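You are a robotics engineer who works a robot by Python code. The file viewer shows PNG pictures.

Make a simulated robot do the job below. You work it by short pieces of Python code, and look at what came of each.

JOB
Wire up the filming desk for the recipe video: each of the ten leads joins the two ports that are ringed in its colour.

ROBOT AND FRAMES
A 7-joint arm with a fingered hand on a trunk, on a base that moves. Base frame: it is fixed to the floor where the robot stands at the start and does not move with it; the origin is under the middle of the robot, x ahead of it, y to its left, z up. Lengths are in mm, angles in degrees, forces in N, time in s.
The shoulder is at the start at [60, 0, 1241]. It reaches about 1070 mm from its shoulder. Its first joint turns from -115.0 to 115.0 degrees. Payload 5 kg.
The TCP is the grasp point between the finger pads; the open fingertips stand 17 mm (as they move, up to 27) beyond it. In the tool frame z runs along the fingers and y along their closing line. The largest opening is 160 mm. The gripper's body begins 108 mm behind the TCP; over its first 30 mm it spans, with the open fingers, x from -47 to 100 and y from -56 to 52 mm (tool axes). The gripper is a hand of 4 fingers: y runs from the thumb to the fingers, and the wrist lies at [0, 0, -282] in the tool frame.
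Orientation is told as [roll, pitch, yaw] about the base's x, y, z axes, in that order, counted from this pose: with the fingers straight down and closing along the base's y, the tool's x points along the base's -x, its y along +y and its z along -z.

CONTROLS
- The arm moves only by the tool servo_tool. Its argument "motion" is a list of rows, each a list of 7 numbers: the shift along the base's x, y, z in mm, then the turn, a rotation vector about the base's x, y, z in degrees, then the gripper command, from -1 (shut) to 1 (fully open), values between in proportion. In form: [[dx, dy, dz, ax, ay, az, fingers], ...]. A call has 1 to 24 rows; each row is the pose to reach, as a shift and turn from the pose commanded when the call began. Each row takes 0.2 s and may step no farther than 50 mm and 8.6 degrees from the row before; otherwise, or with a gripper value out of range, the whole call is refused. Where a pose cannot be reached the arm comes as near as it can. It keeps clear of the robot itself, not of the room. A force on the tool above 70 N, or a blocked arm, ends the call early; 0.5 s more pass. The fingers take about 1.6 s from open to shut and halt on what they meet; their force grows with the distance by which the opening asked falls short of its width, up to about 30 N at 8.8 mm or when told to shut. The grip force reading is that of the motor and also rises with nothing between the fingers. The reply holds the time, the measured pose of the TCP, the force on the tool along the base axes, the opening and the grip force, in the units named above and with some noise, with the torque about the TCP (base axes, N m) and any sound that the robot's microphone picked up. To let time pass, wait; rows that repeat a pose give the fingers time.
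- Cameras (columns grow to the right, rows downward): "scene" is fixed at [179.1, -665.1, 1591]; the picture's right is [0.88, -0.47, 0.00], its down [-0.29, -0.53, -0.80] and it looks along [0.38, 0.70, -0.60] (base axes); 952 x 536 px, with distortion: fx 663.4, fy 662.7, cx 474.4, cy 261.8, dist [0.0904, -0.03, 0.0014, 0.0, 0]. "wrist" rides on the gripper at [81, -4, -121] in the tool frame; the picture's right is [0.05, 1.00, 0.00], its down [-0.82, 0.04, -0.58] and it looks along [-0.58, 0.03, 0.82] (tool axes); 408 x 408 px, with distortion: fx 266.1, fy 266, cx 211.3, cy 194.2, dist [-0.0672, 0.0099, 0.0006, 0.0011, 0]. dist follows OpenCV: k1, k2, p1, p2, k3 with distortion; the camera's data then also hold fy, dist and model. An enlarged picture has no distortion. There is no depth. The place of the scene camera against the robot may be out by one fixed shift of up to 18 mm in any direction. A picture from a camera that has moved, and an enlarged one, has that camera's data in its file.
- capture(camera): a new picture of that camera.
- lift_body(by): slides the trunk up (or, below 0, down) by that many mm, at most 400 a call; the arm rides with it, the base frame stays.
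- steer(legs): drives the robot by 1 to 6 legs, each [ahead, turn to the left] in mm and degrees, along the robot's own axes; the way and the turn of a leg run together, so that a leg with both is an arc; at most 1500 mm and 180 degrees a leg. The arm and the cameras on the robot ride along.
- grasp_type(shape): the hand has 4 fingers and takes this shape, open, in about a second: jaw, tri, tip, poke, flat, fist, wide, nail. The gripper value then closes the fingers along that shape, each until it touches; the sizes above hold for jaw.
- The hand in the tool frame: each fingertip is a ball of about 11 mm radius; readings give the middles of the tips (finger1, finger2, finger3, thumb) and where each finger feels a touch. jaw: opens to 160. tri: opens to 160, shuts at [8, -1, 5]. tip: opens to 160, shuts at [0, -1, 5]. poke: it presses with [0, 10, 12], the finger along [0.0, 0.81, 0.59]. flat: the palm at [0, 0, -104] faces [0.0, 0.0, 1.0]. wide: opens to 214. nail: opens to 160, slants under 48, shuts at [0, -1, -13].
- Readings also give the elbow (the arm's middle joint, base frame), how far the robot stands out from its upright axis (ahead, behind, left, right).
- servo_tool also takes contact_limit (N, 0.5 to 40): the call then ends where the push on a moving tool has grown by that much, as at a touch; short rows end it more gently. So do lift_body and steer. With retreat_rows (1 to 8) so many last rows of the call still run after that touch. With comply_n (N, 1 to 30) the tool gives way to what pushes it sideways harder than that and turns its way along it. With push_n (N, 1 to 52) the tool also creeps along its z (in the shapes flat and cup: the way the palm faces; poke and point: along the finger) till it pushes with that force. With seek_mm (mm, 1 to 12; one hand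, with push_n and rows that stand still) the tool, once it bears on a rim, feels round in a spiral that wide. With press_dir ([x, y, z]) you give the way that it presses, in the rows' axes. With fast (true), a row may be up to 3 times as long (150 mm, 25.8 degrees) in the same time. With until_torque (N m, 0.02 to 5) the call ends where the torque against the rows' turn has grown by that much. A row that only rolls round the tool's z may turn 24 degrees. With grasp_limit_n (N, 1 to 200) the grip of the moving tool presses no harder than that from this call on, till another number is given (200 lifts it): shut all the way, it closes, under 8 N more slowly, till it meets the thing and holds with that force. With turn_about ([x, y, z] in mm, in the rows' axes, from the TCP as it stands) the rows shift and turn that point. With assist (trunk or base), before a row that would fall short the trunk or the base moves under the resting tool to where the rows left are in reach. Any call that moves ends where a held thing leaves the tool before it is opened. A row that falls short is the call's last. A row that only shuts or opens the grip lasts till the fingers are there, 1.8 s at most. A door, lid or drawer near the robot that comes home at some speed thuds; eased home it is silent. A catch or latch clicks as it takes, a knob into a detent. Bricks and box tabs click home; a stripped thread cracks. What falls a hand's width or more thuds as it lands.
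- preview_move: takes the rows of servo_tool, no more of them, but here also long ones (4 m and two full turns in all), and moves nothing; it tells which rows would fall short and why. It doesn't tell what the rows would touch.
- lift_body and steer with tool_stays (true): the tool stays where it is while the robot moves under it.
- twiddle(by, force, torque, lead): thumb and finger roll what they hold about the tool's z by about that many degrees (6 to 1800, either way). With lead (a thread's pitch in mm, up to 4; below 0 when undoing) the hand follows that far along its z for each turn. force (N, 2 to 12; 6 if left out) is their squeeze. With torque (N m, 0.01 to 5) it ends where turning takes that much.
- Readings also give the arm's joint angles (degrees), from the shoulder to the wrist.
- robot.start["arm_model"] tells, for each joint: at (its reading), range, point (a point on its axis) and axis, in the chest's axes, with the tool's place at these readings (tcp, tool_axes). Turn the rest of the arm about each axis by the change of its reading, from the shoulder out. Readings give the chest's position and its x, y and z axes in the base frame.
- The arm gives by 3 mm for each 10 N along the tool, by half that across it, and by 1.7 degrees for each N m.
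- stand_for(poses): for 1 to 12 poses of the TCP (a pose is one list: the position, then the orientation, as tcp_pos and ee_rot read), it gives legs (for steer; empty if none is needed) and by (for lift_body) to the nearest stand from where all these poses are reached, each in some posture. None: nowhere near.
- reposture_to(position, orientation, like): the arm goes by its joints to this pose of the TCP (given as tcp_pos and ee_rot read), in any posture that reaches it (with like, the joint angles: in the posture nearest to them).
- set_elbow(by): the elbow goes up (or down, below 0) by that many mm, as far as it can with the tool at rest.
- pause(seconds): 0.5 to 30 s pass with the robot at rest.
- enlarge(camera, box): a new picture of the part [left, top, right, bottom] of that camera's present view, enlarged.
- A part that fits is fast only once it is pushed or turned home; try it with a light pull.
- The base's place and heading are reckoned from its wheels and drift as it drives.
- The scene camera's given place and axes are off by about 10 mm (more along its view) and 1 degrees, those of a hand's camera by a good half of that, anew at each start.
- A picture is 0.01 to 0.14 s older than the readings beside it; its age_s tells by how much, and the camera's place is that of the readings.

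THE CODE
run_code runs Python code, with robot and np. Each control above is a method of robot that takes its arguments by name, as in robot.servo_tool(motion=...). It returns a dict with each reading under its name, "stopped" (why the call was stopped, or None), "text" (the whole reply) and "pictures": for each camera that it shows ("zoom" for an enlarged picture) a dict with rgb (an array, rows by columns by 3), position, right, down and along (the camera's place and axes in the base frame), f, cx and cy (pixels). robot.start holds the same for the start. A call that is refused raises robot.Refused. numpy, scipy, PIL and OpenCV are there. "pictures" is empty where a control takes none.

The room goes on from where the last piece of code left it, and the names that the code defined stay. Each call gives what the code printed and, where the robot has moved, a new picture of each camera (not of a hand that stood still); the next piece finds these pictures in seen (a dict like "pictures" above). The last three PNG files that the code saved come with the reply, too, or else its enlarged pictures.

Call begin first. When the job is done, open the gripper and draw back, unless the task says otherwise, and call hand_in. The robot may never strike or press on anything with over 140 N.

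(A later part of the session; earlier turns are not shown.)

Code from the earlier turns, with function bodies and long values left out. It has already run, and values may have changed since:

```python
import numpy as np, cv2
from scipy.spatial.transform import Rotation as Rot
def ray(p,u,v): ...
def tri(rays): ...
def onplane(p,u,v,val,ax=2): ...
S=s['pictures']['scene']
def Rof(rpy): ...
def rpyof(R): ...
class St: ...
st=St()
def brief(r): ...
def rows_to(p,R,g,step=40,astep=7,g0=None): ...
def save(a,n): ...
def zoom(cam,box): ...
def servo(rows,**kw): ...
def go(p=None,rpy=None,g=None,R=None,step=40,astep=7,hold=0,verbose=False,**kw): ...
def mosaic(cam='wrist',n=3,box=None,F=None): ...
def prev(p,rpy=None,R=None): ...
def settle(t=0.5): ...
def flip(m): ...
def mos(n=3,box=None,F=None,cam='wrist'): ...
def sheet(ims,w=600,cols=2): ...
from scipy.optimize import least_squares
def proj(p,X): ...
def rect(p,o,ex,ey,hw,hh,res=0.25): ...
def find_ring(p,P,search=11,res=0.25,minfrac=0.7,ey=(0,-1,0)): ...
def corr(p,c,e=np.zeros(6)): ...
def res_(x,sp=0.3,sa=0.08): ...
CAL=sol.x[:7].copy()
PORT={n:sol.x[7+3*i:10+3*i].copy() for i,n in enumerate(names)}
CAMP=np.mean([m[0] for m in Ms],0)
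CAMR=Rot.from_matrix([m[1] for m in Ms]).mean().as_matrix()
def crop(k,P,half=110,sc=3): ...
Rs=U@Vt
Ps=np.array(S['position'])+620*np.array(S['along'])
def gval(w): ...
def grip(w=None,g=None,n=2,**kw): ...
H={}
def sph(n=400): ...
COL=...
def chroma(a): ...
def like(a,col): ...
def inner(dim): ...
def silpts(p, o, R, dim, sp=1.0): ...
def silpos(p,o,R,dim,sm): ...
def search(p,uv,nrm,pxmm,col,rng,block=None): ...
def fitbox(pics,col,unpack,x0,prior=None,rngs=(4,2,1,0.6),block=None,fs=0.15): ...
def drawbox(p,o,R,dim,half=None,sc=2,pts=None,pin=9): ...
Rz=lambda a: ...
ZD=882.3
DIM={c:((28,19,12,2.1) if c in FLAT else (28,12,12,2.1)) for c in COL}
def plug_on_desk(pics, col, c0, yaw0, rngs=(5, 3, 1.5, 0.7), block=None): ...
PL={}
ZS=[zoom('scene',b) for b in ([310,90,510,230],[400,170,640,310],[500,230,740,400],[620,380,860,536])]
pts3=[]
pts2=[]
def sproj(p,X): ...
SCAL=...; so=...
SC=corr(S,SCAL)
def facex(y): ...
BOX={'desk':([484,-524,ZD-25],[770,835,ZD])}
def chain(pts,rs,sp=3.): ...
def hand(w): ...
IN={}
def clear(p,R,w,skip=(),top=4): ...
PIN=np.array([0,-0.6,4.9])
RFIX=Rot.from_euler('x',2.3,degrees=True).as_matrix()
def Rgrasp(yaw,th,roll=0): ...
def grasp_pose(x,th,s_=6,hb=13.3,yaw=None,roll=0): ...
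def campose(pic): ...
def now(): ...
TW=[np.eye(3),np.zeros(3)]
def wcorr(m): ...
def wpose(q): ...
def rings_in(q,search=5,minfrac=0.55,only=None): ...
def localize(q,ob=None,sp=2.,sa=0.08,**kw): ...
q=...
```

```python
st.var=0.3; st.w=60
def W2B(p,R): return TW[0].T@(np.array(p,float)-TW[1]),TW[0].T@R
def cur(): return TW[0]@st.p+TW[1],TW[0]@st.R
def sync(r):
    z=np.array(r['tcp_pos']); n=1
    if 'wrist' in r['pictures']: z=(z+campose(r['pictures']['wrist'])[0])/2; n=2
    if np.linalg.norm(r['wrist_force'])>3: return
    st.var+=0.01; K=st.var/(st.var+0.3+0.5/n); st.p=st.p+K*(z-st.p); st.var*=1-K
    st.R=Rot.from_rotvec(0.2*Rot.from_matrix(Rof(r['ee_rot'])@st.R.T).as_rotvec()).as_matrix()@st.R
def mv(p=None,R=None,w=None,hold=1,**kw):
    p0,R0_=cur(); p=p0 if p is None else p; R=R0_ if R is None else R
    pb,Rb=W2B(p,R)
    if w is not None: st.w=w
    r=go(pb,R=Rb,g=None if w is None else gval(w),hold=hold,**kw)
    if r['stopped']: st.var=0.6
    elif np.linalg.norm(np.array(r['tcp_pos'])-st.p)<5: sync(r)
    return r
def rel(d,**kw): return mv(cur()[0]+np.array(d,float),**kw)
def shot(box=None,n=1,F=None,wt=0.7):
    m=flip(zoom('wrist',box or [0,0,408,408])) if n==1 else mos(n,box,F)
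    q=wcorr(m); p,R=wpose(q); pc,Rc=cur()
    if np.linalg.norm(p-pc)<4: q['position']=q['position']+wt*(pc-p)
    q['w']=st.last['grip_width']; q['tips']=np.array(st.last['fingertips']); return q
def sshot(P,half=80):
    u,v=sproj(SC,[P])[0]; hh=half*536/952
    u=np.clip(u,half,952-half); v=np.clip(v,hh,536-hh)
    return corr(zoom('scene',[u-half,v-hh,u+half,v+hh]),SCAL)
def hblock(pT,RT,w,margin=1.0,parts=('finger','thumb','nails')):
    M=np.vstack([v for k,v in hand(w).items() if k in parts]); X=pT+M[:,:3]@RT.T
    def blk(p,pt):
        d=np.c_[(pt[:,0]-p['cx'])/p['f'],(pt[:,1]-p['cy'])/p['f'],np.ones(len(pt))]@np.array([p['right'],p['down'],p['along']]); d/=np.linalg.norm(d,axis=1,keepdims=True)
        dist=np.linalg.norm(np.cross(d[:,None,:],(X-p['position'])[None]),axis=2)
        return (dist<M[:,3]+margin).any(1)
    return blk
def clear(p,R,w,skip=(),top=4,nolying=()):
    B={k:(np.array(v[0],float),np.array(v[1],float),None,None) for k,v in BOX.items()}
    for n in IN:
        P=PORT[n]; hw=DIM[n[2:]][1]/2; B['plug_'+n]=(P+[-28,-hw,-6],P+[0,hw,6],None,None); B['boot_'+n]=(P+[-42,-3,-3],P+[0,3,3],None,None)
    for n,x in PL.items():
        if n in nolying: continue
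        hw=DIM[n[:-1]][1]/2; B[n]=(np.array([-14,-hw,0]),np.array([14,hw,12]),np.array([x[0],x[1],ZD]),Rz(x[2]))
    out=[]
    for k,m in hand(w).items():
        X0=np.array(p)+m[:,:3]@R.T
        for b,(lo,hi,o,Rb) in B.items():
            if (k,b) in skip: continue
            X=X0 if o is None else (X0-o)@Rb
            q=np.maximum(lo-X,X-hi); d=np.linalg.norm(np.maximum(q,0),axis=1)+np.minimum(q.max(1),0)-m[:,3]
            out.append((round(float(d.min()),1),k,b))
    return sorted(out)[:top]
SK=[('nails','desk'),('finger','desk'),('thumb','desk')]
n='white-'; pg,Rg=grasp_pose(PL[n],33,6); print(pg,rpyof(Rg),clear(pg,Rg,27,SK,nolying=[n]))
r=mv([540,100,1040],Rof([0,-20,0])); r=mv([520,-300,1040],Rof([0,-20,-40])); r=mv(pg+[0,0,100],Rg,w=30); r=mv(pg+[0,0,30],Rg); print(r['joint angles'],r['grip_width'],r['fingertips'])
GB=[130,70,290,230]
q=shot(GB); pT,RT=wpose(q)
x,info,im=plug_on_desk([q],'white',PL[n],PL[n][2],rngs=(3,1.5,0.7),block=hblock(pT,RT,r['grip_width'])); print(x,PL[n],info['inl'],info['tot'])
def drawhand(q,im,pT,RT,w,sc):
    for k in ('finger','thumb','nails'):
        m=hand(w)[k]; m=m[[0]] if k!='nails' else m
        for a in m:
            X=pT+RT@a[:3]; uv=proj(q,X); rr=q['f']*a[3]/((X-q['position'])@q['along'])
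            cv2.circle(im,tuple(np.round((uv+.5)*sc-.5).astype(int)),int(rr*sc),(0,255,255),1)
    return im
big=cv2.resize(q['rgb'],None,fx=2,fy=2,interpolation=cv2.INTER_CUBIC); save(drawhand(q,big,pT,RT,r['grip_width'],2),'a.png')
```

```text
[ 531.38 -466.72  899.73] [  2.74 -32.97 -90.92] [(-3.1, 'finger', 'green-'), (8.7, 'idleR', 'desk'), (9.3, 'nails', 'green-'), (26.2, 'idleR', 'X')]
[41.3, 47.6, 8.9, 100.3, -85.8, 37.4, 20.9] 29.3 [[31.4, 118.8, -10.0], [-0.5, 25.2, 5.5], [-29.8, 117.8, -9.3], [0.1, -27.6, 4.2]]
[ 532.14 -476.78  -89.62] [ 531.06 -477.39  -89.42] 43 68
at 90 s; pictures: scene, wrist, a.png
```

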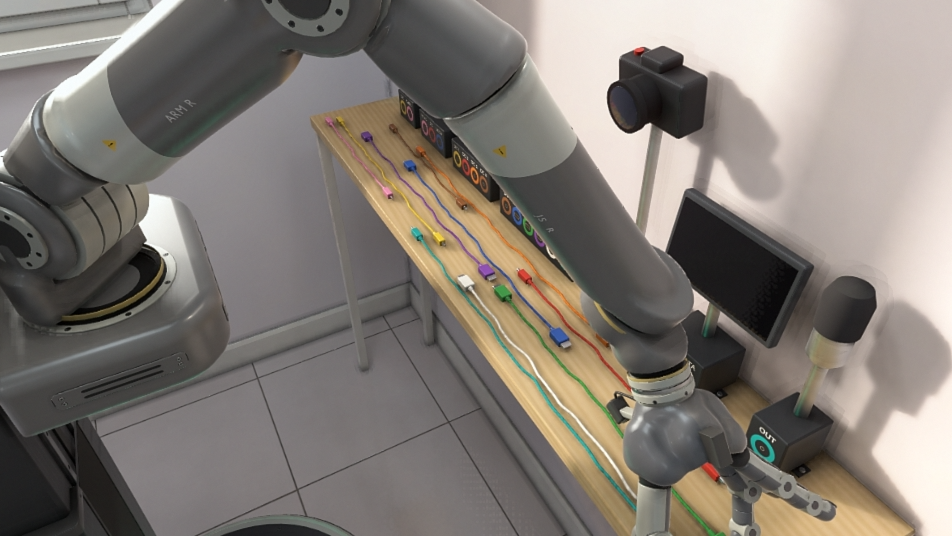

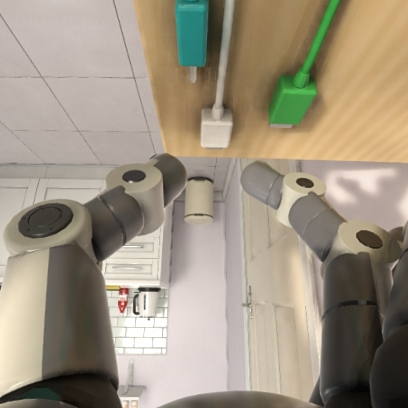

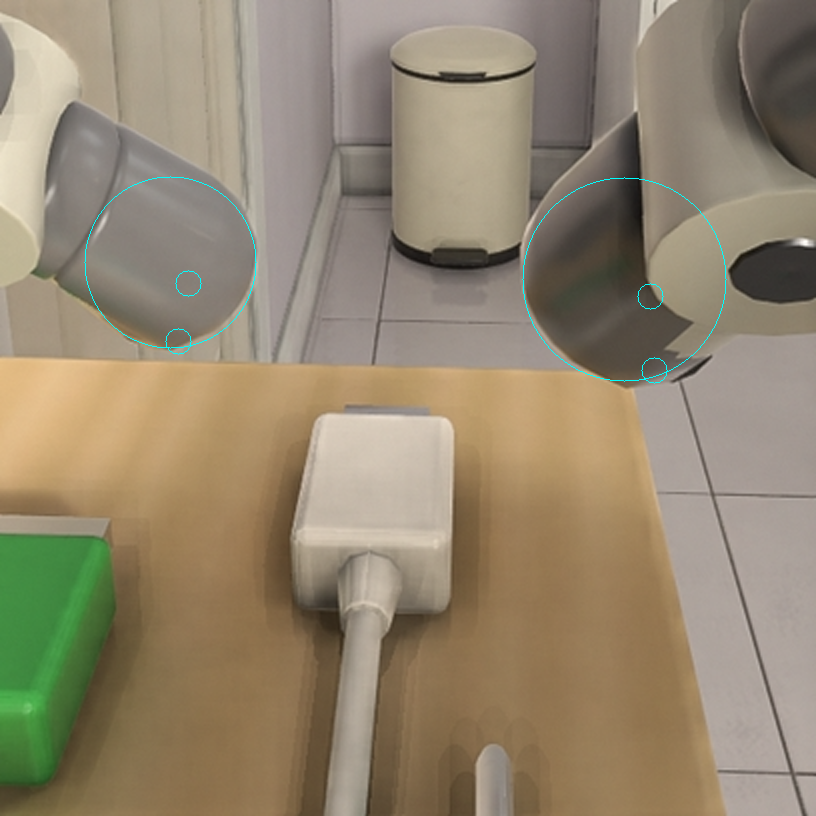

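```python
PL[n]=x; pg,Rg=grasp_pose(PL[n],32,7); pg=pg+[-0.7,0,0]
print(clear(pg,Rg,24,SK,nolying=[n]))
r=mv(pg+[0,0,14],Rg,w=24); print(r['grip_width'])
q=shot(GB); pT,RT=wpose(q)
x,info,im=plug_on_desk([q],'white',PL[n],PL[n][2],rngs=(2,1,0.6),block=hblock(pT,RT,r['grip_width'])); print(x,info['inl'],info['tot'])
r=mv(pg+[0,0,4],Rg,step=5)
for i in range(8):
    r=rel([0,0,-1],hold=2); print(round(cur()[0][2]-pg[2],1),r.get('mean force'),r['moment'],r['fingertips'][1],r['fingertips'][3],[l for l in r['text'].split('\n') if 'touch' in l or 'feel' in l])
    if r['mean force'][2]>1.5: break
q=shot(GB); pT,RT=wpose(q)
big=cv2.resize(q['rgb'],None,fx=2,fy=2,interpolation=cv2.INTER_CUBIC); save(drawhand(q,big,pT,RT,r['grip_width'],2),'a.png')
```

```text
[(-2.4, 'finger', 'green-'), (9.3, 'idleR', 'desk'), (10.1, 'nails', 'green-'), (26.3, 'idleR', 'X')]
22.6
[ 531.8  -476.69  -89.69] 40 65
2.8 [0.23, -0.29, 0.33] [0.05, 0.0, 0.02] [-0.9, 22.1, 5.3] [-0.1, -25.5, 4.6] []
1.9 [-0.17, 0.22, 0.33] [-0.01, -0.03, 0.01] [-0.9, 22.1, 5.3] [-0.1, -25.5, 4.6] ['touch: [-, [8.7, 29.3, 8.3], -, -]']
0.9 [0.69, -0.08, 1.22] [-0.03, -0.01, -0.01] [-0.9, 22.1, 5.3] [-0.1, -25.5, 4.6] ['touch: [-, [9.3, 29.9, 6.3], -, [7.6, -27.3, 19.1]]']
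-0.1 [-0.77, -1.46, 4.47] [-0.04, 0.08, 0.04] [-0.9, 22.1, 5.3] [-0.1, -25.5, 4.6] ['touch: [-, [9.2, 29.8, 6.0], -, [8.4, -27.5, 19.1]]']
at 95 s; pictures: scene, wrist, a.png
```

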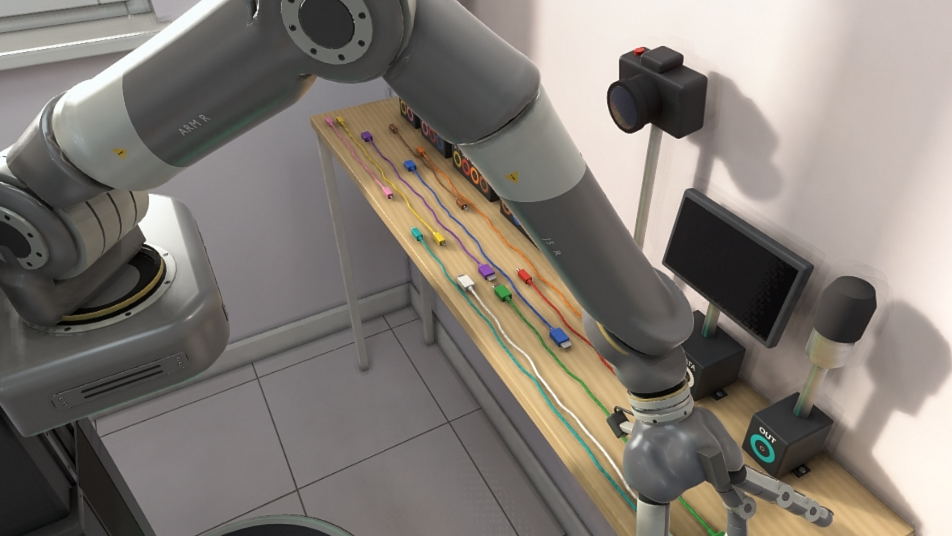

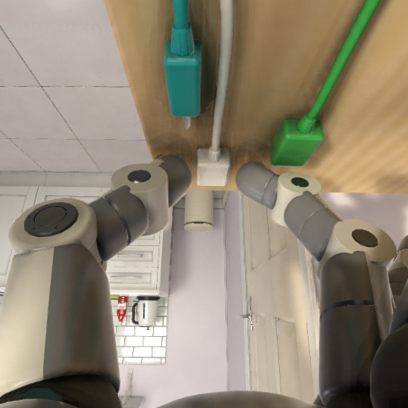

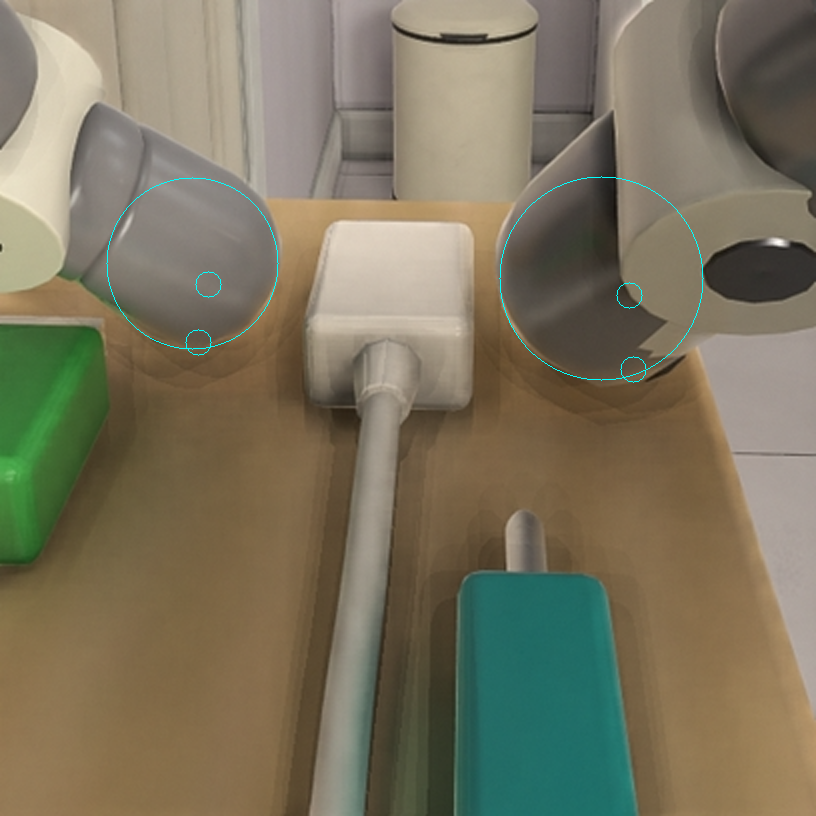

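```python
def touch(r): return r.get('touch')
def inhand(q,col,o0,R0_,w,rngs=(2,1,0.6),sp=(3,3,3),sa=(5,5,5),extra=()):
    pT,RT=wpose(q); piv=np.array([-21,0,6.])
    def un(x):
        R=R0_@Rot.from_rotvec(x[3:],degrees=True).as_matrix(); o=o0+R0_@(piv+x[:3])-R@piv
        return pT+RT@o,RT@R,DIM[col]
    pr=lambda x:0.1*np.concatenate([x[:3]/np.array(sp),x[3:]/np.array(sa)])*3
    x,info=fitbox([q]+list(extra),col,un,np.zeros(6),prior=pr,rngs=rngs,block=hblock(pT,RT,w,0.8))
    o,R,_=un(x); info['x']=x; info['im']=[drawbox(d[0],o,R,DIM[col],sc=400,pts=d[2],half=int(22*d[0]['f']/np.linalg.norm(o-d[0]['position']))) for d in info['D']]
    return RT.T@(o-pT),RT.T@R,info
def ypr(R): return Rot.from_matrix(R).as_euler('xyz',degrees=True)
GB2=[170,130,260,220]
r=rel([0,0,0.5],hold=2); print(r['mean force'])
r=grip(g=-1,n=3,grasp_limit_n=12); print(r['text'])
q=shot(GB2); pT,RT=wpose(q)
x,info,im=plug_on_desk([q],'white',PL[n],PL[n][2],rngs=(2,1,0.6),block=hblock(pT,RT,r['grip_width'])); print(x,info['inl'],info['tot'])
o=np.array([x[0],x[1],ZD+6])+Rz(x[2])@[14,0,0]; G=(RT.T@(o-pT),RT.T@Rz(x[2]))
o1,R1,i1=inhand(q,'white',*G,r['grip_width']); print(i1['x'],i1['inl'],i1['tot'])
r=rel([0,0,20],step=5,hold=2); print(r['grip_width'],r['finger_force'],r['mean force'],r['fingertips'],touch(r))
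q2=shot(GB2); o2,R2,i2=inhand(q2,'white',*G,r['grip_width']); print(i2['x'],i2['inl'],i2['tot'])
save(np.hstack(i1['im']+i2['im']),'a.png')
```

```text
[-0.9, -0.22, 3.15]
clock: 97.4
tcp_pos: [532.1, -467.2, 900.4]
ee_rot: [2.6, -32.1, -90.8]
wrist_force: [0.3, -0.7, 3.8]
mean force: [-0.81, -0.27, 2.9]
moment: [0.0, 0.02, 0.0]
grip_width: 13.7
finger_force: 5.1
shape: tip
fingertips: [[30.3, 108.4, -3.1], [-0.4, 16.2, 6.3], [-29.2, 108.0, -2.2], [0.2, -19.4, 3.7]]
touch: [-, [2.5, 9.0, 9.2], -, [2.8, -11.3, 9.4]]
joint angles: [41.0, 50.9, 8.3, 98.6, -86.3, 35.8, 22.6]
elbow: [307.2, -212.1, 1452.0]
joints allow a turn about the tool's z of: [150.0, -190.0]
trunk travel left (down, up): [-850.0, 140.0]
robot x, y, heading: [0.5, -2.0, 0.0]
stands out: [654.0, 302.0, 345.0, 507.0]
chest position: [0.8, 0.1, 1241.0]
chest axes: [[1.0, 0.0, 0.0001], [0.0, 1.0, 0.0], [-0.0001, 0.0, 1.0]]
[ 529.76 -474.92  -89.51] 17 61
[ 0.68 -0.03  0.66 -2.14  2.7  -5.19] 18 62
STOPPED stopped in row 4: the held thing left the tool; the commanded pose is now the measured one
t 98.6 tcp [531.4, -467.2, 912.0] rot [2.6, -32.0, -90.8] F [0.8, -0.4, 0.1] M [0.06, -0.02, 0.02] w 0.3 gf 0.2 stop stopped in row 4: the held thing left the tool; the commanded pose is now the measured one
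Traceback (most recent call last):
  File "code22", line 20, in <module>
    r=rel([0,0,20],step=5,hold=2); print(r['grip_width'],r['finger_force'],r['mean force'],r['fingertips'],touch(r))
                                                                           ~^^^^^^^^^^^^^^
KeyError: 'mean force'
at 99 s; pictures: scene, wrist, 279_zoom.png
```

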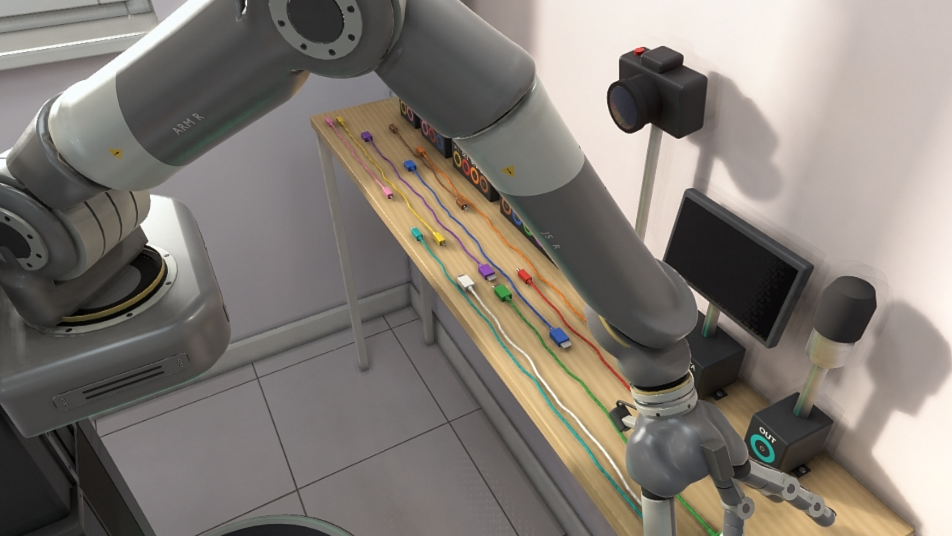

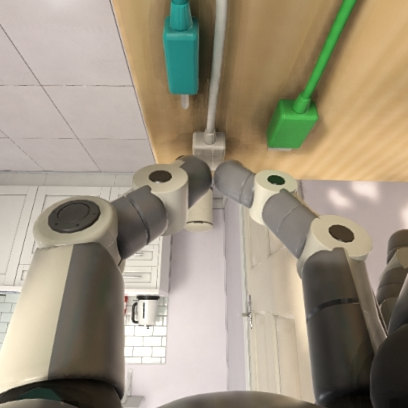

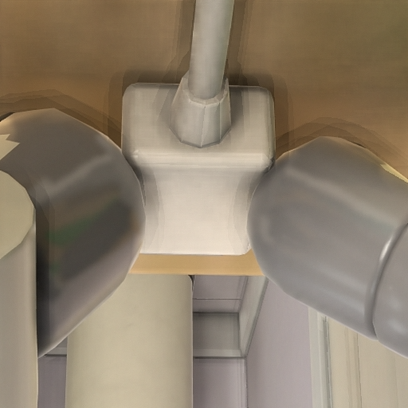

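```python
print(st.last['fingertips'])
r=grip(30); st.w=30; print(r['fingertips'])
r=rel([0,0,120]); print(r['fingertips'])
r=settle(3); print(r['fingertips'])
r=mv([470,-300,1150],Rof([0,0,-20])); print(r['fingertips'])
r=mv([430,-150,1217],Rof([0,10,30])); r=mv(Ps,Rs); print(r['fingertips'])
r=robot.grasp_type(shape='nail'); print(r['fingertips'])
r=grip(19); r=settle(); print(r['grip_width'],r['fingertips'])
H['nail19']=zoom('scene',[300,110,640,300]); save(H['nail19']['rgb'],'a.png')
H['nail19z']=zoom('scene',[415,185,575,275]); save(H['nail19z']['rgb'],'b.png')
```

```text
[[29.8, 122.6, -14.2], [0.1, 9.0, 6.3], [-28.8, 123.3, -13.6], [-0.5, -13.1, 4.4]]
[[29.5, 124.5, -15.4], [0.2, 24.9, 6.4], [-29.6, 124.8, -15.1], [0.4, -26.7, 4.0]]
err [ 1.  -0.7 -2.4] 0.0
t 101.2 tcp [532.4, -467.9, 1029.6] rot [2.6, -32.0, -90.8] F [-0.1, -1.3, -0.2] M [0.0, -0.01, 0.04] w 27.2 gf 0.1 stop None
[[30.1, 124.9, -14.7], [0.2, 24.9, 6.4], [-29.6, 124.8, -15.1], [0.4, -26.7, 4.0]]
[[30.1, 124.9, -14.7], [0.2, 24.9, 6.4], [-29.6, 124.8, -15.1], [0.4, -26.7, 4.0]]
err [-2.1 -1.6  1.9] 0.36
t 106.9 tcp [467.9, -301.6, 1151.9] rot [0.3, 0.0, -19.8] F [-0.3, 1.1, -0.6] M [0.03, 0.0, -0.03] w 27.2 gf 0.0 stop None
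[[30.1, 124.9, -14.7], [0.2, 24.9, 6.4], [-29.6, 124.8, -15.1], [0.4, -26.7, 4.0]]
[[30.1, 124.9, -14.7], [0.2, 24.9, 6.4], [-29.6, 124.8, -15.1], [0.4, -26.7, 4.0]]
[[30.1, 124.9, -14.7], [0.2, 89.0, 7.4], [-29.6, 124.8, -15.1], [0.6, -89.3, 5.2]]
18.6 [[29.5, 125.5, -15.2], [0.2, 20.1, -10.7], [-29.7, 125.5, -14.7], [0.2, -23.6, -12.9]]
at 115 s; pictures: scene, wrist, a.png, b.png
```

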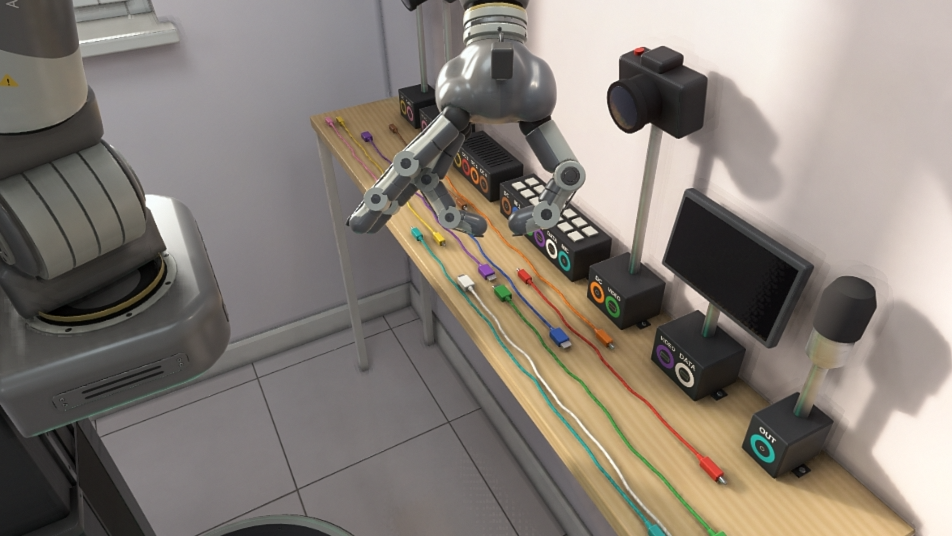

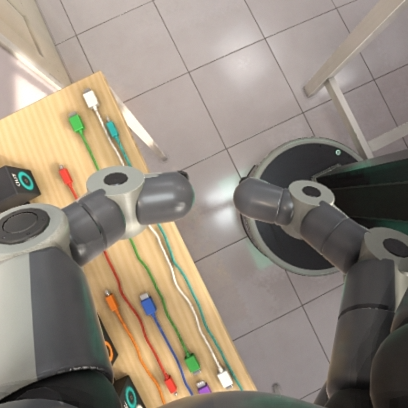

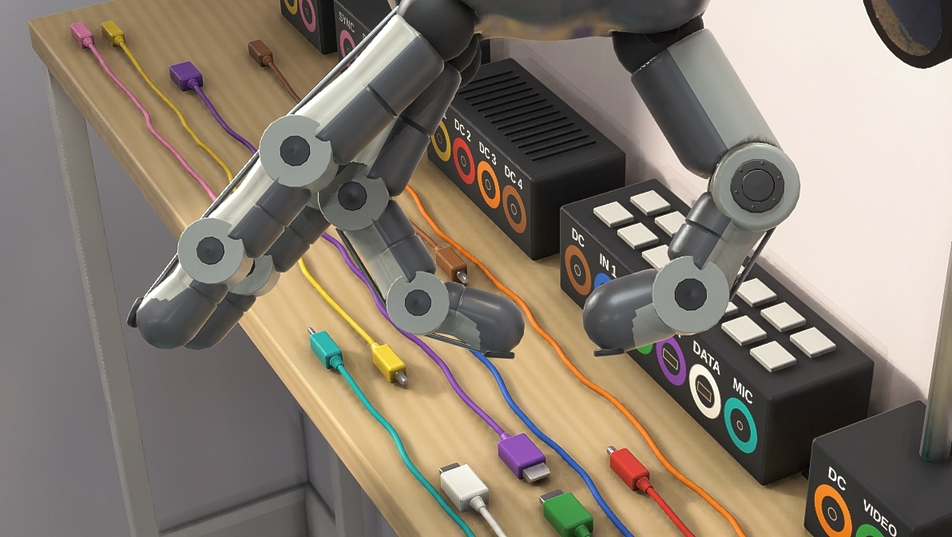

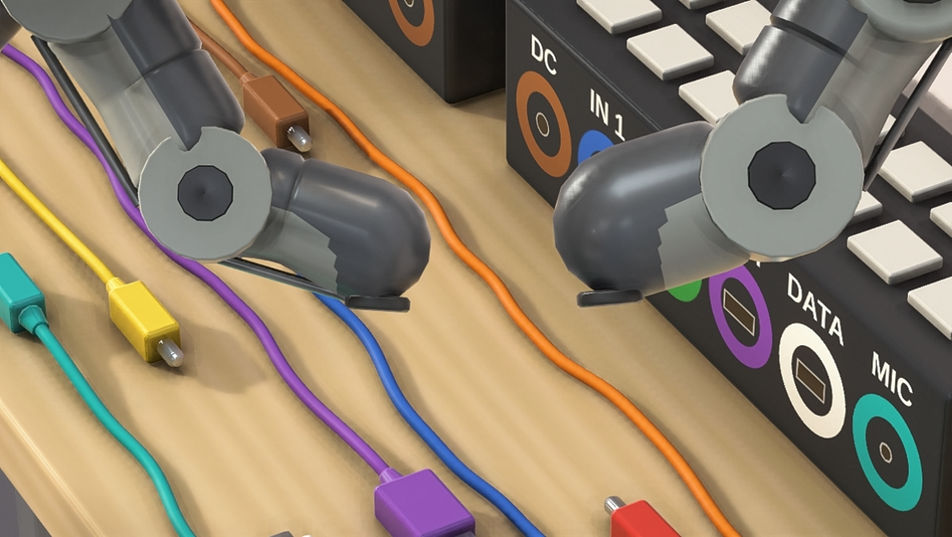

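```python
r=grip(60); r=robot.grasp_type(shape='tip'); st.g=1
def show(r,*a): print(*a,'w',r['grip_width'],'gf',r['finger_force'],'F',r.get('mean force',r['wrist_force']),'tips',r['fingertips'][1],r['fingertips'][3],r['fingertips'][0],'touch',r.get('touch'),r['stopped'] or '',*[l for l in r['text'].split('\n') if 'sound' in l or 'click' in l or 'thud' in l or 'hear' in l])
n='white-'
r=mv([450,-250,1170],Rof([0,5,10]),w=40); pg,Rg=grasp_pose(PL[n],0,12,hb=14)
print(clear(pg,Rg,26,SK,nolying=[n]))
r=mv([500,-400,1080],Rof([0,0,-50])); r=mv(pg+[0,0,80],Rg,w=27); r=mv(pg+[0,0,16],Rg)
q=shot(GB); pT,RT=wpose(q)
x,info,im=plug_on_desk([q],'white',PL[n],PL[n][2],rngs=(3,1.5,0.6),block=hblock(pT,RT,r['grip_width'])); print(x,info['inl'],info['tot']); PL[n]=x
pg,Rg=grasp_pose(PL[n],0,12,hb=14)
r=mv(pg+[0,0,4],Rg,step=5)
for i in range(8):
    r=rel([0,0,-1],hold=2); show(r,round(cur()[0][2]-pg[2]+14,1))
    if r['mean force'][2]>2.5: break
q=shot(GB); pT,RT=wpose(q)
big=cv2.resize(q['rgb'],None,fx=1.5,fy=1.5,interpolation=cv2.INTER_CUBIC); save(drawhand(q,big,pT,RT,r['grip_width'],1.5),'a.png')
```

```text
[(2.9, 'finger', 'green-'), (7.5, 'nails', 'green-'), (28.9, 'idleF', 'desk'), (28.9, 'idleR', 'desk')]
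err [ 0.57 -1.82 -1.92] 0.21
t 124.8 tcp [533.1, -476.6, 979.3] rot [2.1, 0.0, -89.7] F [-0.4, -0.4, 0.5] M [-0.03, 0.03, 0.0] w 28.4 gf 0.0 stop None
[ 529.64 -478.62  -89.88] 64 77
17.1 w 28.4 gf 0.1 F [-0.3, 0.0, -0.31] tips [-0.3, 23.5, 6.2] [0.4, -26.1, 3.8] [29.8, 122.7, -12.4] touch None 
16.0 w 28.4 gf 0.1 F [0.0, 0.25, -0.13] tips [-0.3, 23.5, 6.2] [0.4, -26.1, 3.8] [29.8, 122.7, -12.4] touch None 
15.0 w 28.4 gf 0.0 F [0.07, -0.32, 0.13] tips [-0.3, 23.5, 6.2] [0.4, -26.1, 3.8] [29.8, 122.7, -12.4] touch None 
14.1 w 28.4 gf 0.1 F [0.47, 0.02, -0.59] tips [-0.3, 23.5, 6.2] [0.4, -26.1, 3.8] [29.8, 122.7, -12.4] touch None 
13.2 w 28.4 gf 0.0 F [-0.13, 0.13, 0.23] tips [-0.3, 23.5, 6.2] [0.4, -26.1, 3.8] [29.8, 122.7, -12.4] touch None 
12.2 w 28.3 gf 0.0 F [-0.25, 0.42, -0.14] tips [-0.3, 23.5, 6.2] [0.4, -26.1, 3.8] [29.8, 122.7, -12.4] touch [None, None, None, [-1.0, -29.1, 19.0]] 
11.4 w 28.3 gf 0.0 F [0.53, -0.05, 0.49] tips [-0.3, 23.5, 6.2] [0.4, -26.1, 3.8] [29.8, 122.7, -12.4] touch None 
10.6 w 28.1 gf 0.1 F [-0.25, 0.11, 2.89] tips [-0.3, 23.5, 6.2] [0.4, -26.1, 3.8] [29.8, 122.7, -12.4] touch [None, None, None, [0.5, -28.4, 18.1]]
at 132 s; pictures: scene, wrist, a.png
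```

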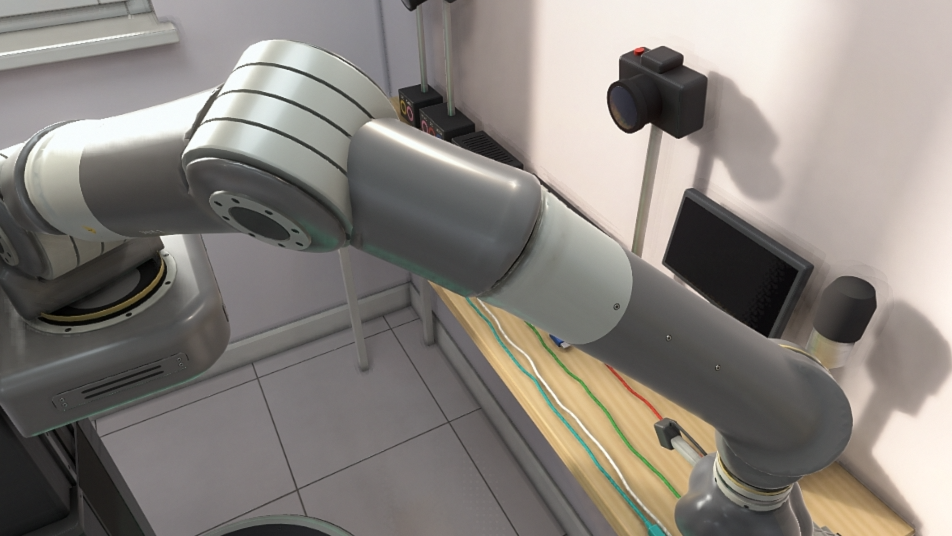

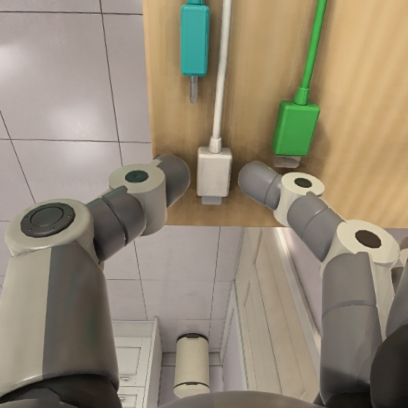

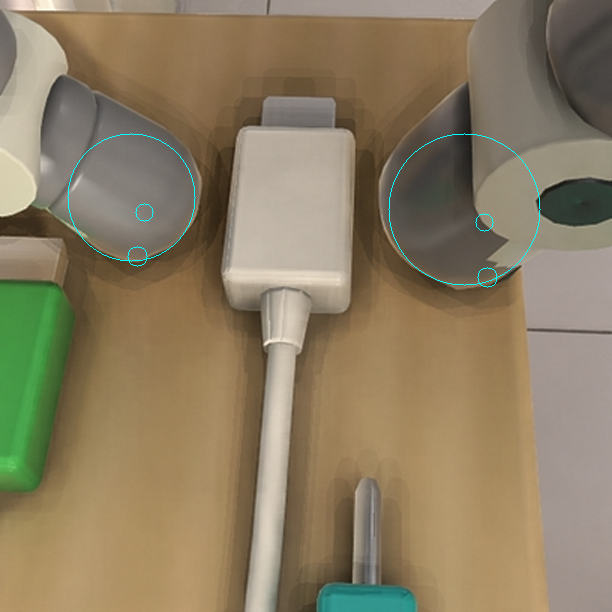

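```python
q=shot([165,125,265,225]); pT,RT=wpose(q)
un=lambda x:(np.array([x[0],x[1],x[3]+6])+Rz(x[2])@np.array([14,0,0]),Rz(x[2]),DIM['white'])
x,info=fitbox([q],'white',un,[*PL[n],ZD],rngs=(3,1.5,0.6)); print(x,info['inl'],info['tot'],info['med'],'pT',pT,'cur',cur()[0],r['tcp_pos'])
for nm in ('green-','teal-'):
    qq=shot([150,0,330,180]); un2=lambda x:(np.array([x[0],x[1],x[3]+6])+Rz(x[2])@np.array([14,0,0]),Rz(x[2]),DIM[nm[:-1]])
    x2,info=fitbox([qq],nm[:-1],un2,[*PL[nm],ZD],rngs=(4,3,1.5,0.6)); print(nm,x2,PL[nm],info['inl'],info['tot'],info['med'])
o,Rp,_=un(x); G=(RT.T@(o-pT),RT.T@Rp); print(G[0])
r=grip(g=-1,n=1,grasp_limit_n=6); show(r); r=settle(); show(r)
q=shot(GB2); o1,R1,i1=inhand(q,'white',*G,r['grip_width']); print(i1['x'],i1['inl'],i1['tot'])
r=rel([0,0,12],step=3,hold=2); show(r)
q2=shot(GB2); o2,R2,i2=inhand(q2,'white',o1,R1,r['grip_width']); print(i2['x'],i2['inl'],i2['tot'])
save(np.hstack(i1['im']+i2['im']),'a.png')
```

```text
[ 530.06 -482.39  -87.9   874.41] 49 75 0.08081319769217746 pT [ 529.07 -476.47  898.04] cur [ 529.63 -476.43  897.85] [529.2, -475.7, 899.8]
green- [ 571.12 -449.23  -89.83  879.55] [ 570.38 -448.81  -89.5 ] 69 80 0.04776590900132664
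teal- [ 516.02 -410.25  -89.54  880.98] [ 516.24 -409.64  -89.52] 61 68 0.0051936018489475745
[-19.92   0.73  17.67]
w 15.2 gf 6.0 F [-1.43, -0.02, 4.79] tips [-0.2, 16.8, 6.1] [-1.1, -21.1, 4.5] [29.8, 111.6, -4.2] touch [None, [0.1, 9.0, 7.8], None, [0.3, -16.8, 13.0]] 
w 15.2 gf 5.4 F [-1.79, 0.18, 4.34] tips [-0.2, 16.8, 6.1] [-1.1, -21.1, 4.5] [30.1, 102.6, 1.9] touch [None, [0.3, 8.9, 7.2], None, [-0.7, -17.1, 12.3]] 
[ 4.   -1.45 -1.65  2.52 11.44 -0.55] 27 71
w 15.0 gf 6.1 F [-0.21, 0.09, -0.27] tips [-0.2, 16.8, 6.1] [-0.5, -19.1, 3.6] [30.1, 102.6, 1.9] touch [None, [-0.2, 8.6, 8.4], None, [-0.3, -10.5, 7.7]] 
[ 3.85  0.81 -6.3  -0.51 -7.51 -0.05] 27 73
at 136 s; pictures: scene, wrist, a.png
```

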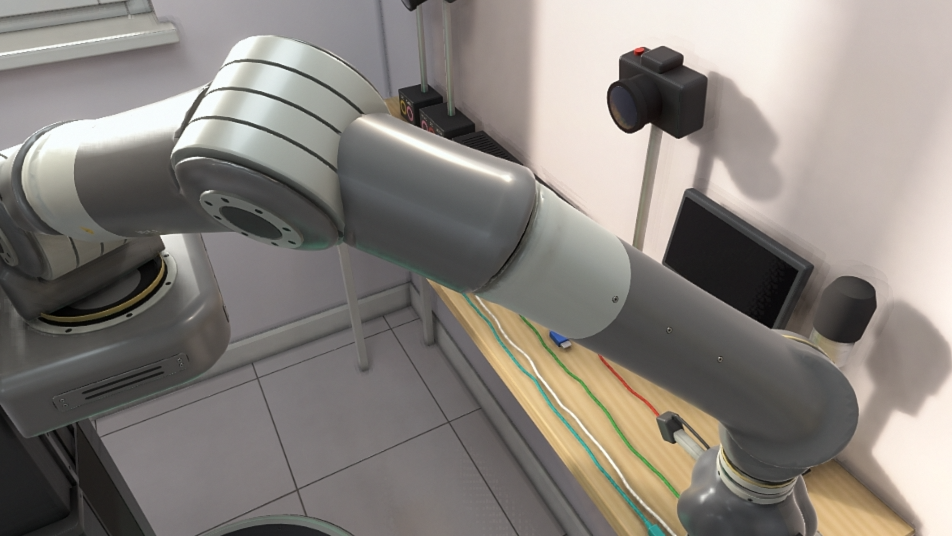

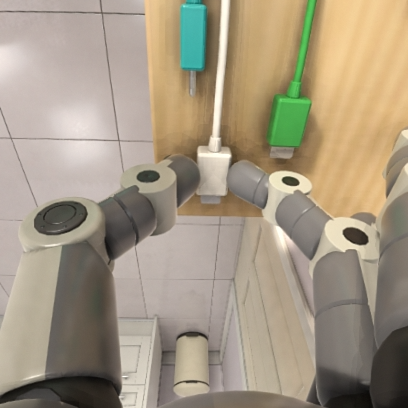

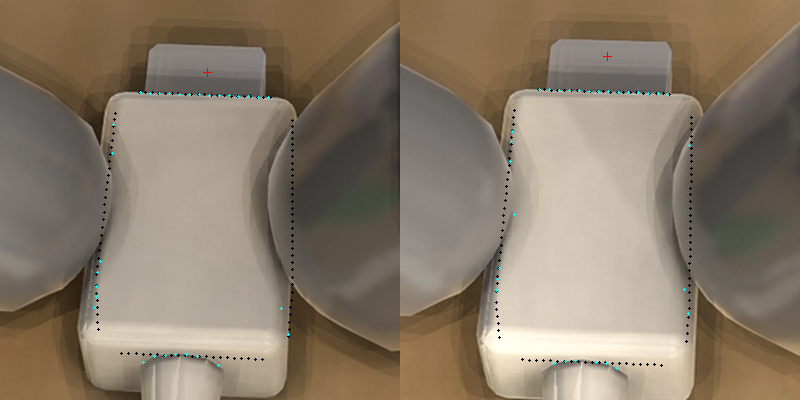

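```python
def like(a,col):
    a=np.asarray(a,float); c=chroma(COL[col]) if col!='white' else np.array([0.357,0.338,0.305]); d=np.linalg.norm(chroma(a)-c,axis=-1)
    sg={'white':0.055,'brown':0.055,'yellow':0.07,'orange':0.08,'pink':0.07}.get(col,0.12)
    l=np.exp(-(d/sg)**4); v=a.max(-1)
    if col=='white': l=l/(1+np.exp(-(v-85)/6))/(1+np.exp(-((a[...,0]-a[...,2])/(v+1)-0.055)/0.01))
    else: l=l/(1+np.exp(-(v-45)/5))
    return l
r=rel([0,0,-7],step=3,hold=2); show(r)
r=settle(2); show(r)
G=(np.array([-16.,0,13.6]),G[1]); ims=[]
for lim in (6,9,13,20,30):
    r=grip(g=-1,n=2,grasp_limit_n=lim); r=settle(1); show(r,lim)
    q2=shot(GB2); o2,R2,i2=inhand(q2,'white',*G,r['grip_width'],rngs=(3,2,1,0.6)); print(o2,i2['x'],i2['inl'],i2['tot']); ims+=i2['im']
    if r['grip_width']<12: break
save(sheet(ims,300,5),'a.png')
```

```text
w 15.0 gf 5.9 F [0.01, 0.31, 0.1] tips [-0.2, 16.8, 6.1] [-0.5, -19.1, 3.6] [30.1, 102.6, 1.9] touch [None, [0.6, 8.8, 7.9], None, [-0.1, -10.2, 7.1]] 
w 15.0 gf 6.0 F [0.16, 0.01, -0.19] tips [-0.2, 16.8, 6.1] [-0.5, -19.1, 3.6] [30.1, 102.6, 1.9] touch [None, [-0.1, 9.1, 7.8], None, [-0.1, -10.4, 7.4]] 
6 w 15.0 gf 6.3 F [0.38, -0.06, -0.04] tips [-0.2, 16.8, 6.1] [-0.5, -19.1, 3.6] [30.1, 102.6, 1.9] touch [None, [0.0, 9.1, 8.2], None, [-0.2, -10.2, 7.5]] 
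[-14.81  -0.8   11.24] [-1.26 -0.01  2.1  -0.37 -0.61 -2.17] 26 75
9 w 14.8 gf 9.5 F [-0.04, -0.1, -0.3] tips [-0.2, 16.8, 6.1] [-0.5, -19.1, 3.6] [30.1, 102.6, 1.9] touch [None, [0.2, 8.7, 7.7], None, [0.1, -10.1, 6.5]] 
[-14.83  -0.69  11.11] [-1.25  0.06  2.21 -0.18 -0.69 -2.15] 26 75
13 w 13.5 gf 12.8 F [0.36, 0.06, -0.36] tips [-0.2, 16.8, 6.1] [0.5, -18.9, 4.2] [30.1, 102.6, 1.9] touch [None, [-0.4, 9.4, 8.2], None, [0.1, -9.8, 7.2]] 
[-14.82  -0.5   11.32] [-1.26  0.28  1.97 -0.41 -0.8  -2.16] 24 75
20 w 13.9 gf 19.9 F [0.07, -0.17, -0.16] tips [0.3, 15.3, 4.9] [0.5, -18.9, 4.2] [30.1, 102.6, 1.9] touch [None, [0.2, 8.4, 9.3], None, [0.1, -10.4, 6.5]] 
[-14.75  -0.36  11.31] [-1.29  0.46  2.11 -1.34 -0.42 -1.99] 23 75
30 w 10.1 gf 29.3 F [1.72, -0.18, 5.41] tips [0.4, 14.1, 6.3] [0.0, -9.8, -0.9] [30.1, 102.6, 1.9] touch [None, [1.3, 10.6, 15.7], None, [0.0, -1.7, 5.3]] 
[-8.07  6.8  -2.61] [-7.4   2.39 16.24  0.34 -0.58 10.96] 12 74
at 147 s; pictures: scene, wrist, a.png
```

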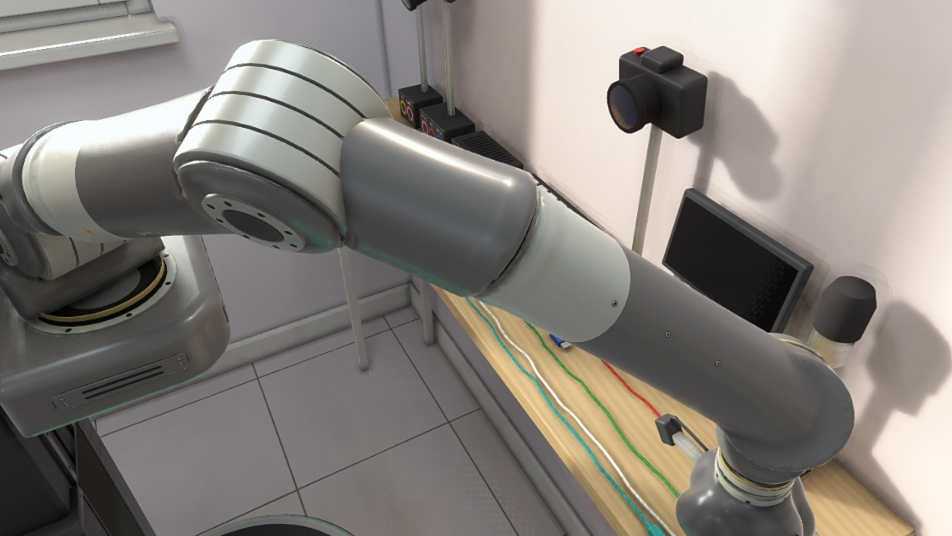

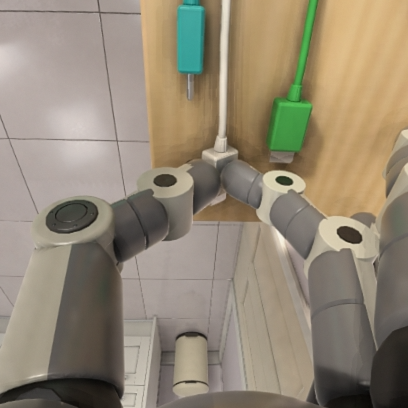

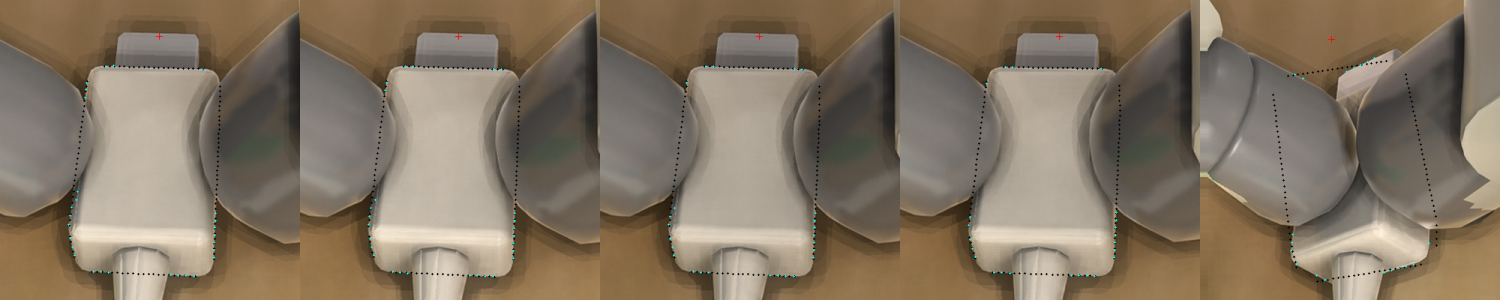

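```python
r=grip(g=-1,n=2,grasp_limit_n=4); show(r)
r=grip(28); st.w=28; show(r); r=settle(1); show(r)
r=rel([0,0,10],hold=2); show(r)
q=shot(GB); pT,RT=wpose(q)
x,info,im=plug_on_desk([q],'white',PL[n],PL[n][2],rngs=(4,3,1.5,0.6),block=hblock(pT,RT,r['grip_width'])); print(x,info['inl'],info['tot'])
save(np.hstack([q['rgb'],cv2.resize(im[0],(408,408))]),'a.png')
```

```text
w 10.3 gf 5.8 F [0.46, 0.12, 6.17] tips [0.2, 12.5, 4.2] [-0.1, -16.6, 4.3] [30.5, 101.3, 1.8] touch [None, [0.9, 10.0, 15.7], None, [0.4, -9.5, 10.3]] 
w 28.9 gf 0.0 F [-0.28, 0.06, 0.56] tips [0.4, 23.2, 5.3] [0.5, -27.0, 4.0] [30.4, 122.0, -12.4] touch None 
w 28.9 gf 0.0 F [0.13, -0.2, 0.08] tips [0.4, 23.2, 5.3] [0.5, -27.0, 4.0] [30.5, 121.9, -12.4] touch None 
w 28.9 gf 0.0 F [-0.02, -0.16, 0.23] tips [0.4, 23.2, 5.3] [0.5, -27.0, 4.0] [30.5, 121.9, -12.4] touch None 
[ 529.63 -478.65  -89.86] 59 77
at 151 s; pictures: scene, wrist, a.png
```

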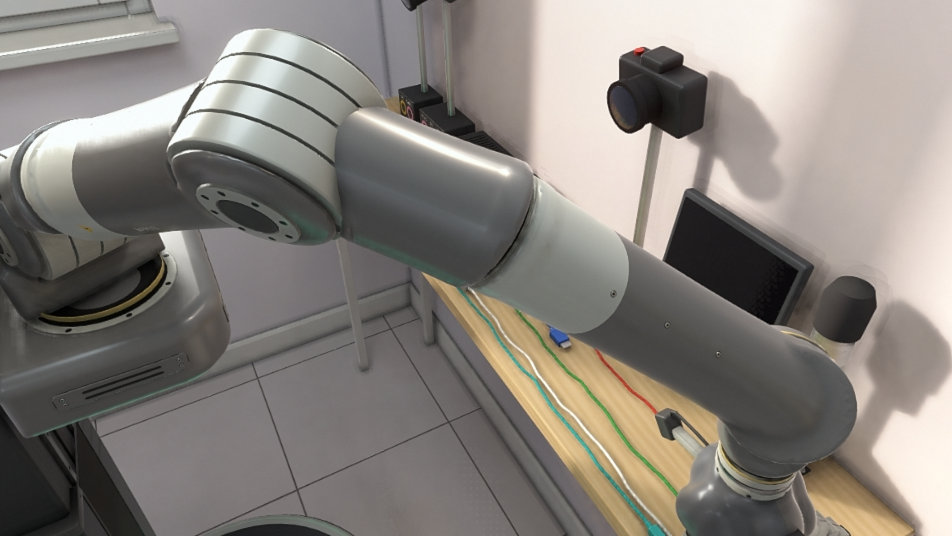

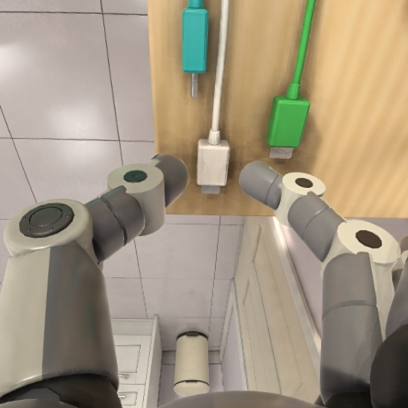

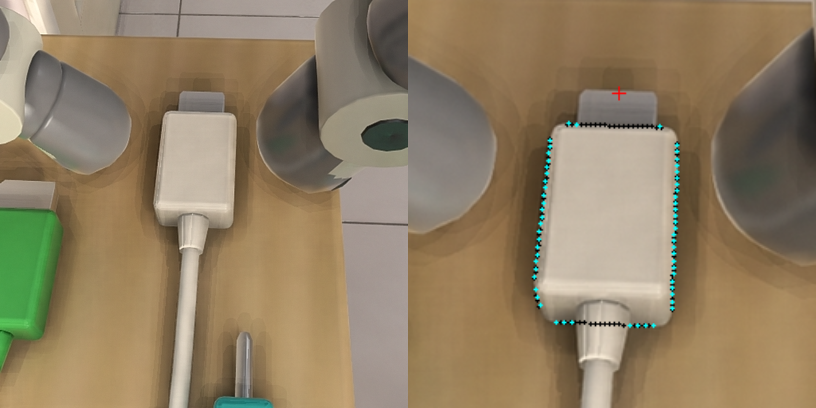

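```python
PL[n]=x; pg,Rg=grasp_pose(PL[n],0,12,hb=14)
def touchdown(pg,R,start=0,maxd=7,fz=1.5,step=0.8):
    r=mv(pg+[0,0,start],R,step=4,hold=2)
    for i in range(int(maxd/step)):
        if r['mean force'][2]>fz: break
        r=rel([0,0,-step],hold=2)
    show(r,'down',round(cur()[0][2]-pg[2],1)); return r
r=touchdown(pg,Rg,-1)
for w in (20,15,11.5,8,4):
    r=grip(w,n=2,grasp_limit_n=12); r=settle(1); show(r,w)
r=grip(28); show(r); r=settle(1); show(r)
r=rel([0,0,15],hold=2); show(r)
for w in (14,8,4,0,28):
    r=grip(w,n=2); r=settle(1); show(r,w)
save(np.zeros((8,8,3),np.uint8),'a.png')
```

```text
down -2.6 w 27.1 gf 0.0 F [-0.62, 1.61, 4.51] tips [0.4, 23.2, 5.3] [0.6, -26.6, 3.3] [30.5, 121.9, -12.4] touch [None, None, None, [-1.0, -29.0, 18.9]] 
20 w 18.7 gf 0.5 F [-0.82, -0.13, 2.88] tips [0.1, 18.5, 5.7] [0.0, -20.8, 3.9] [30.2, 117.8, -9.4] touch [None, [0.1, 8.7, 7.6], None, [-0.2, -21.0, 17.4]] 
15 w 16.5 gf 6.0 F [-0.67, -0.23, 2.83] tips [1.1, 17.6, 5.3] [0.8, -19.5, 3.6] [29.6, 96.2, 4.0] touch [None, [0.8, 9.5, 7.0], None, [0.3, -13.3, 10.1]] 
11.5 w 16.6 gf 12.6 F [-0.54, -0.22, 2.7] tips [0.3, 16.8, 4.9] [-0.2, -19.1, 2.7] [30.0, 94.8, 4.3] touch [None, [-0.7, 8.6, 7.8], None, [0.0, -9.9, 6.5]] 
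8 w 16.6 gf 12.0 F [-0.21, -0.32, 2.6] tips [0.3, 16.8, 4.9] [-0.2, -19.1, 2.7] [30.0, 94.8, 4.3] touch [None, [-0.2, 8.8, 8.7], None, [-0.1, -9.5, 7.6]] 
4 w 16.6 gf 11.7 F [-0.47, -0.24, 2.74] tips [0.3, 16.8, 4.9] [-0.2, -19.1, 2.7] [30.0, 94.8, 4.3] touch [None, [0.3, 9.8, 8.0], None, [-0.1, -10.4, 6.6]] 
w 27.1 gf 0.0 F [0.23, -0.15, 2.52] tips [0.0, 21.6, 6.0] [0.0, -23.6, 3.4] [30.0, 94.8, 4.3] touch [None, None, None, [0.1, -26.5, 18.1]] 
w 28.1 gf 0.0 F [0.86, -0.03, 2.38] tips [0.0, 21.6, 6.0] [0.3, -25.9, 3.3] [30.0, 94.8, 4.3] touch [None, None, None, [0.5, -27.4, 18.1]] 
w 28.0 gf 0.0 F [-0.06, 0.15, -0.03] tips [0.3, 23.7, 5.6] [0.2, -27.1, 3.6] [29.8, 122.7, -14.0] touch None 
14 w 14.6 gf 0.1 F [-0.15, -0.01, -0.05] tips [0.5, 18.0, 5.6] [0.2, -19.1, 4.3] [30.4, 124.5, -14.4] touch None 
8 w 7.6 gf 0.1 F [0.14, 0.24, -0.24] tips [0.1, 13.8, 6.3] [-0.2, -17.0, 3.5] [30.7, 125.0, -14.6] touch None 
4 w 2.8 gf 0.1 F [0.03, -0.16, -0.23] tips [0.0, 12.5, 7.1] [0.1, -13.8, 3.9] [30.2, 124.6, -15.2] touch None 
0 w 0.1 gf 11.7 F [-0.25, 0.01, -0.03] tips [0.3, 8.1, 6.3] [0.7, -9.0, 3.3] [30.4, 97.9, 3.1] touch None 
28 w 26.6 gf 0.1 F [0.08, 0.0, 0.11] tips [-0.1, 24.7, 5.8] [-0.6, -25.5, 4.1] [30.0, 121.7, -13.5] touch None
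at 178 s; pictures: scene, wrist, a.png
```

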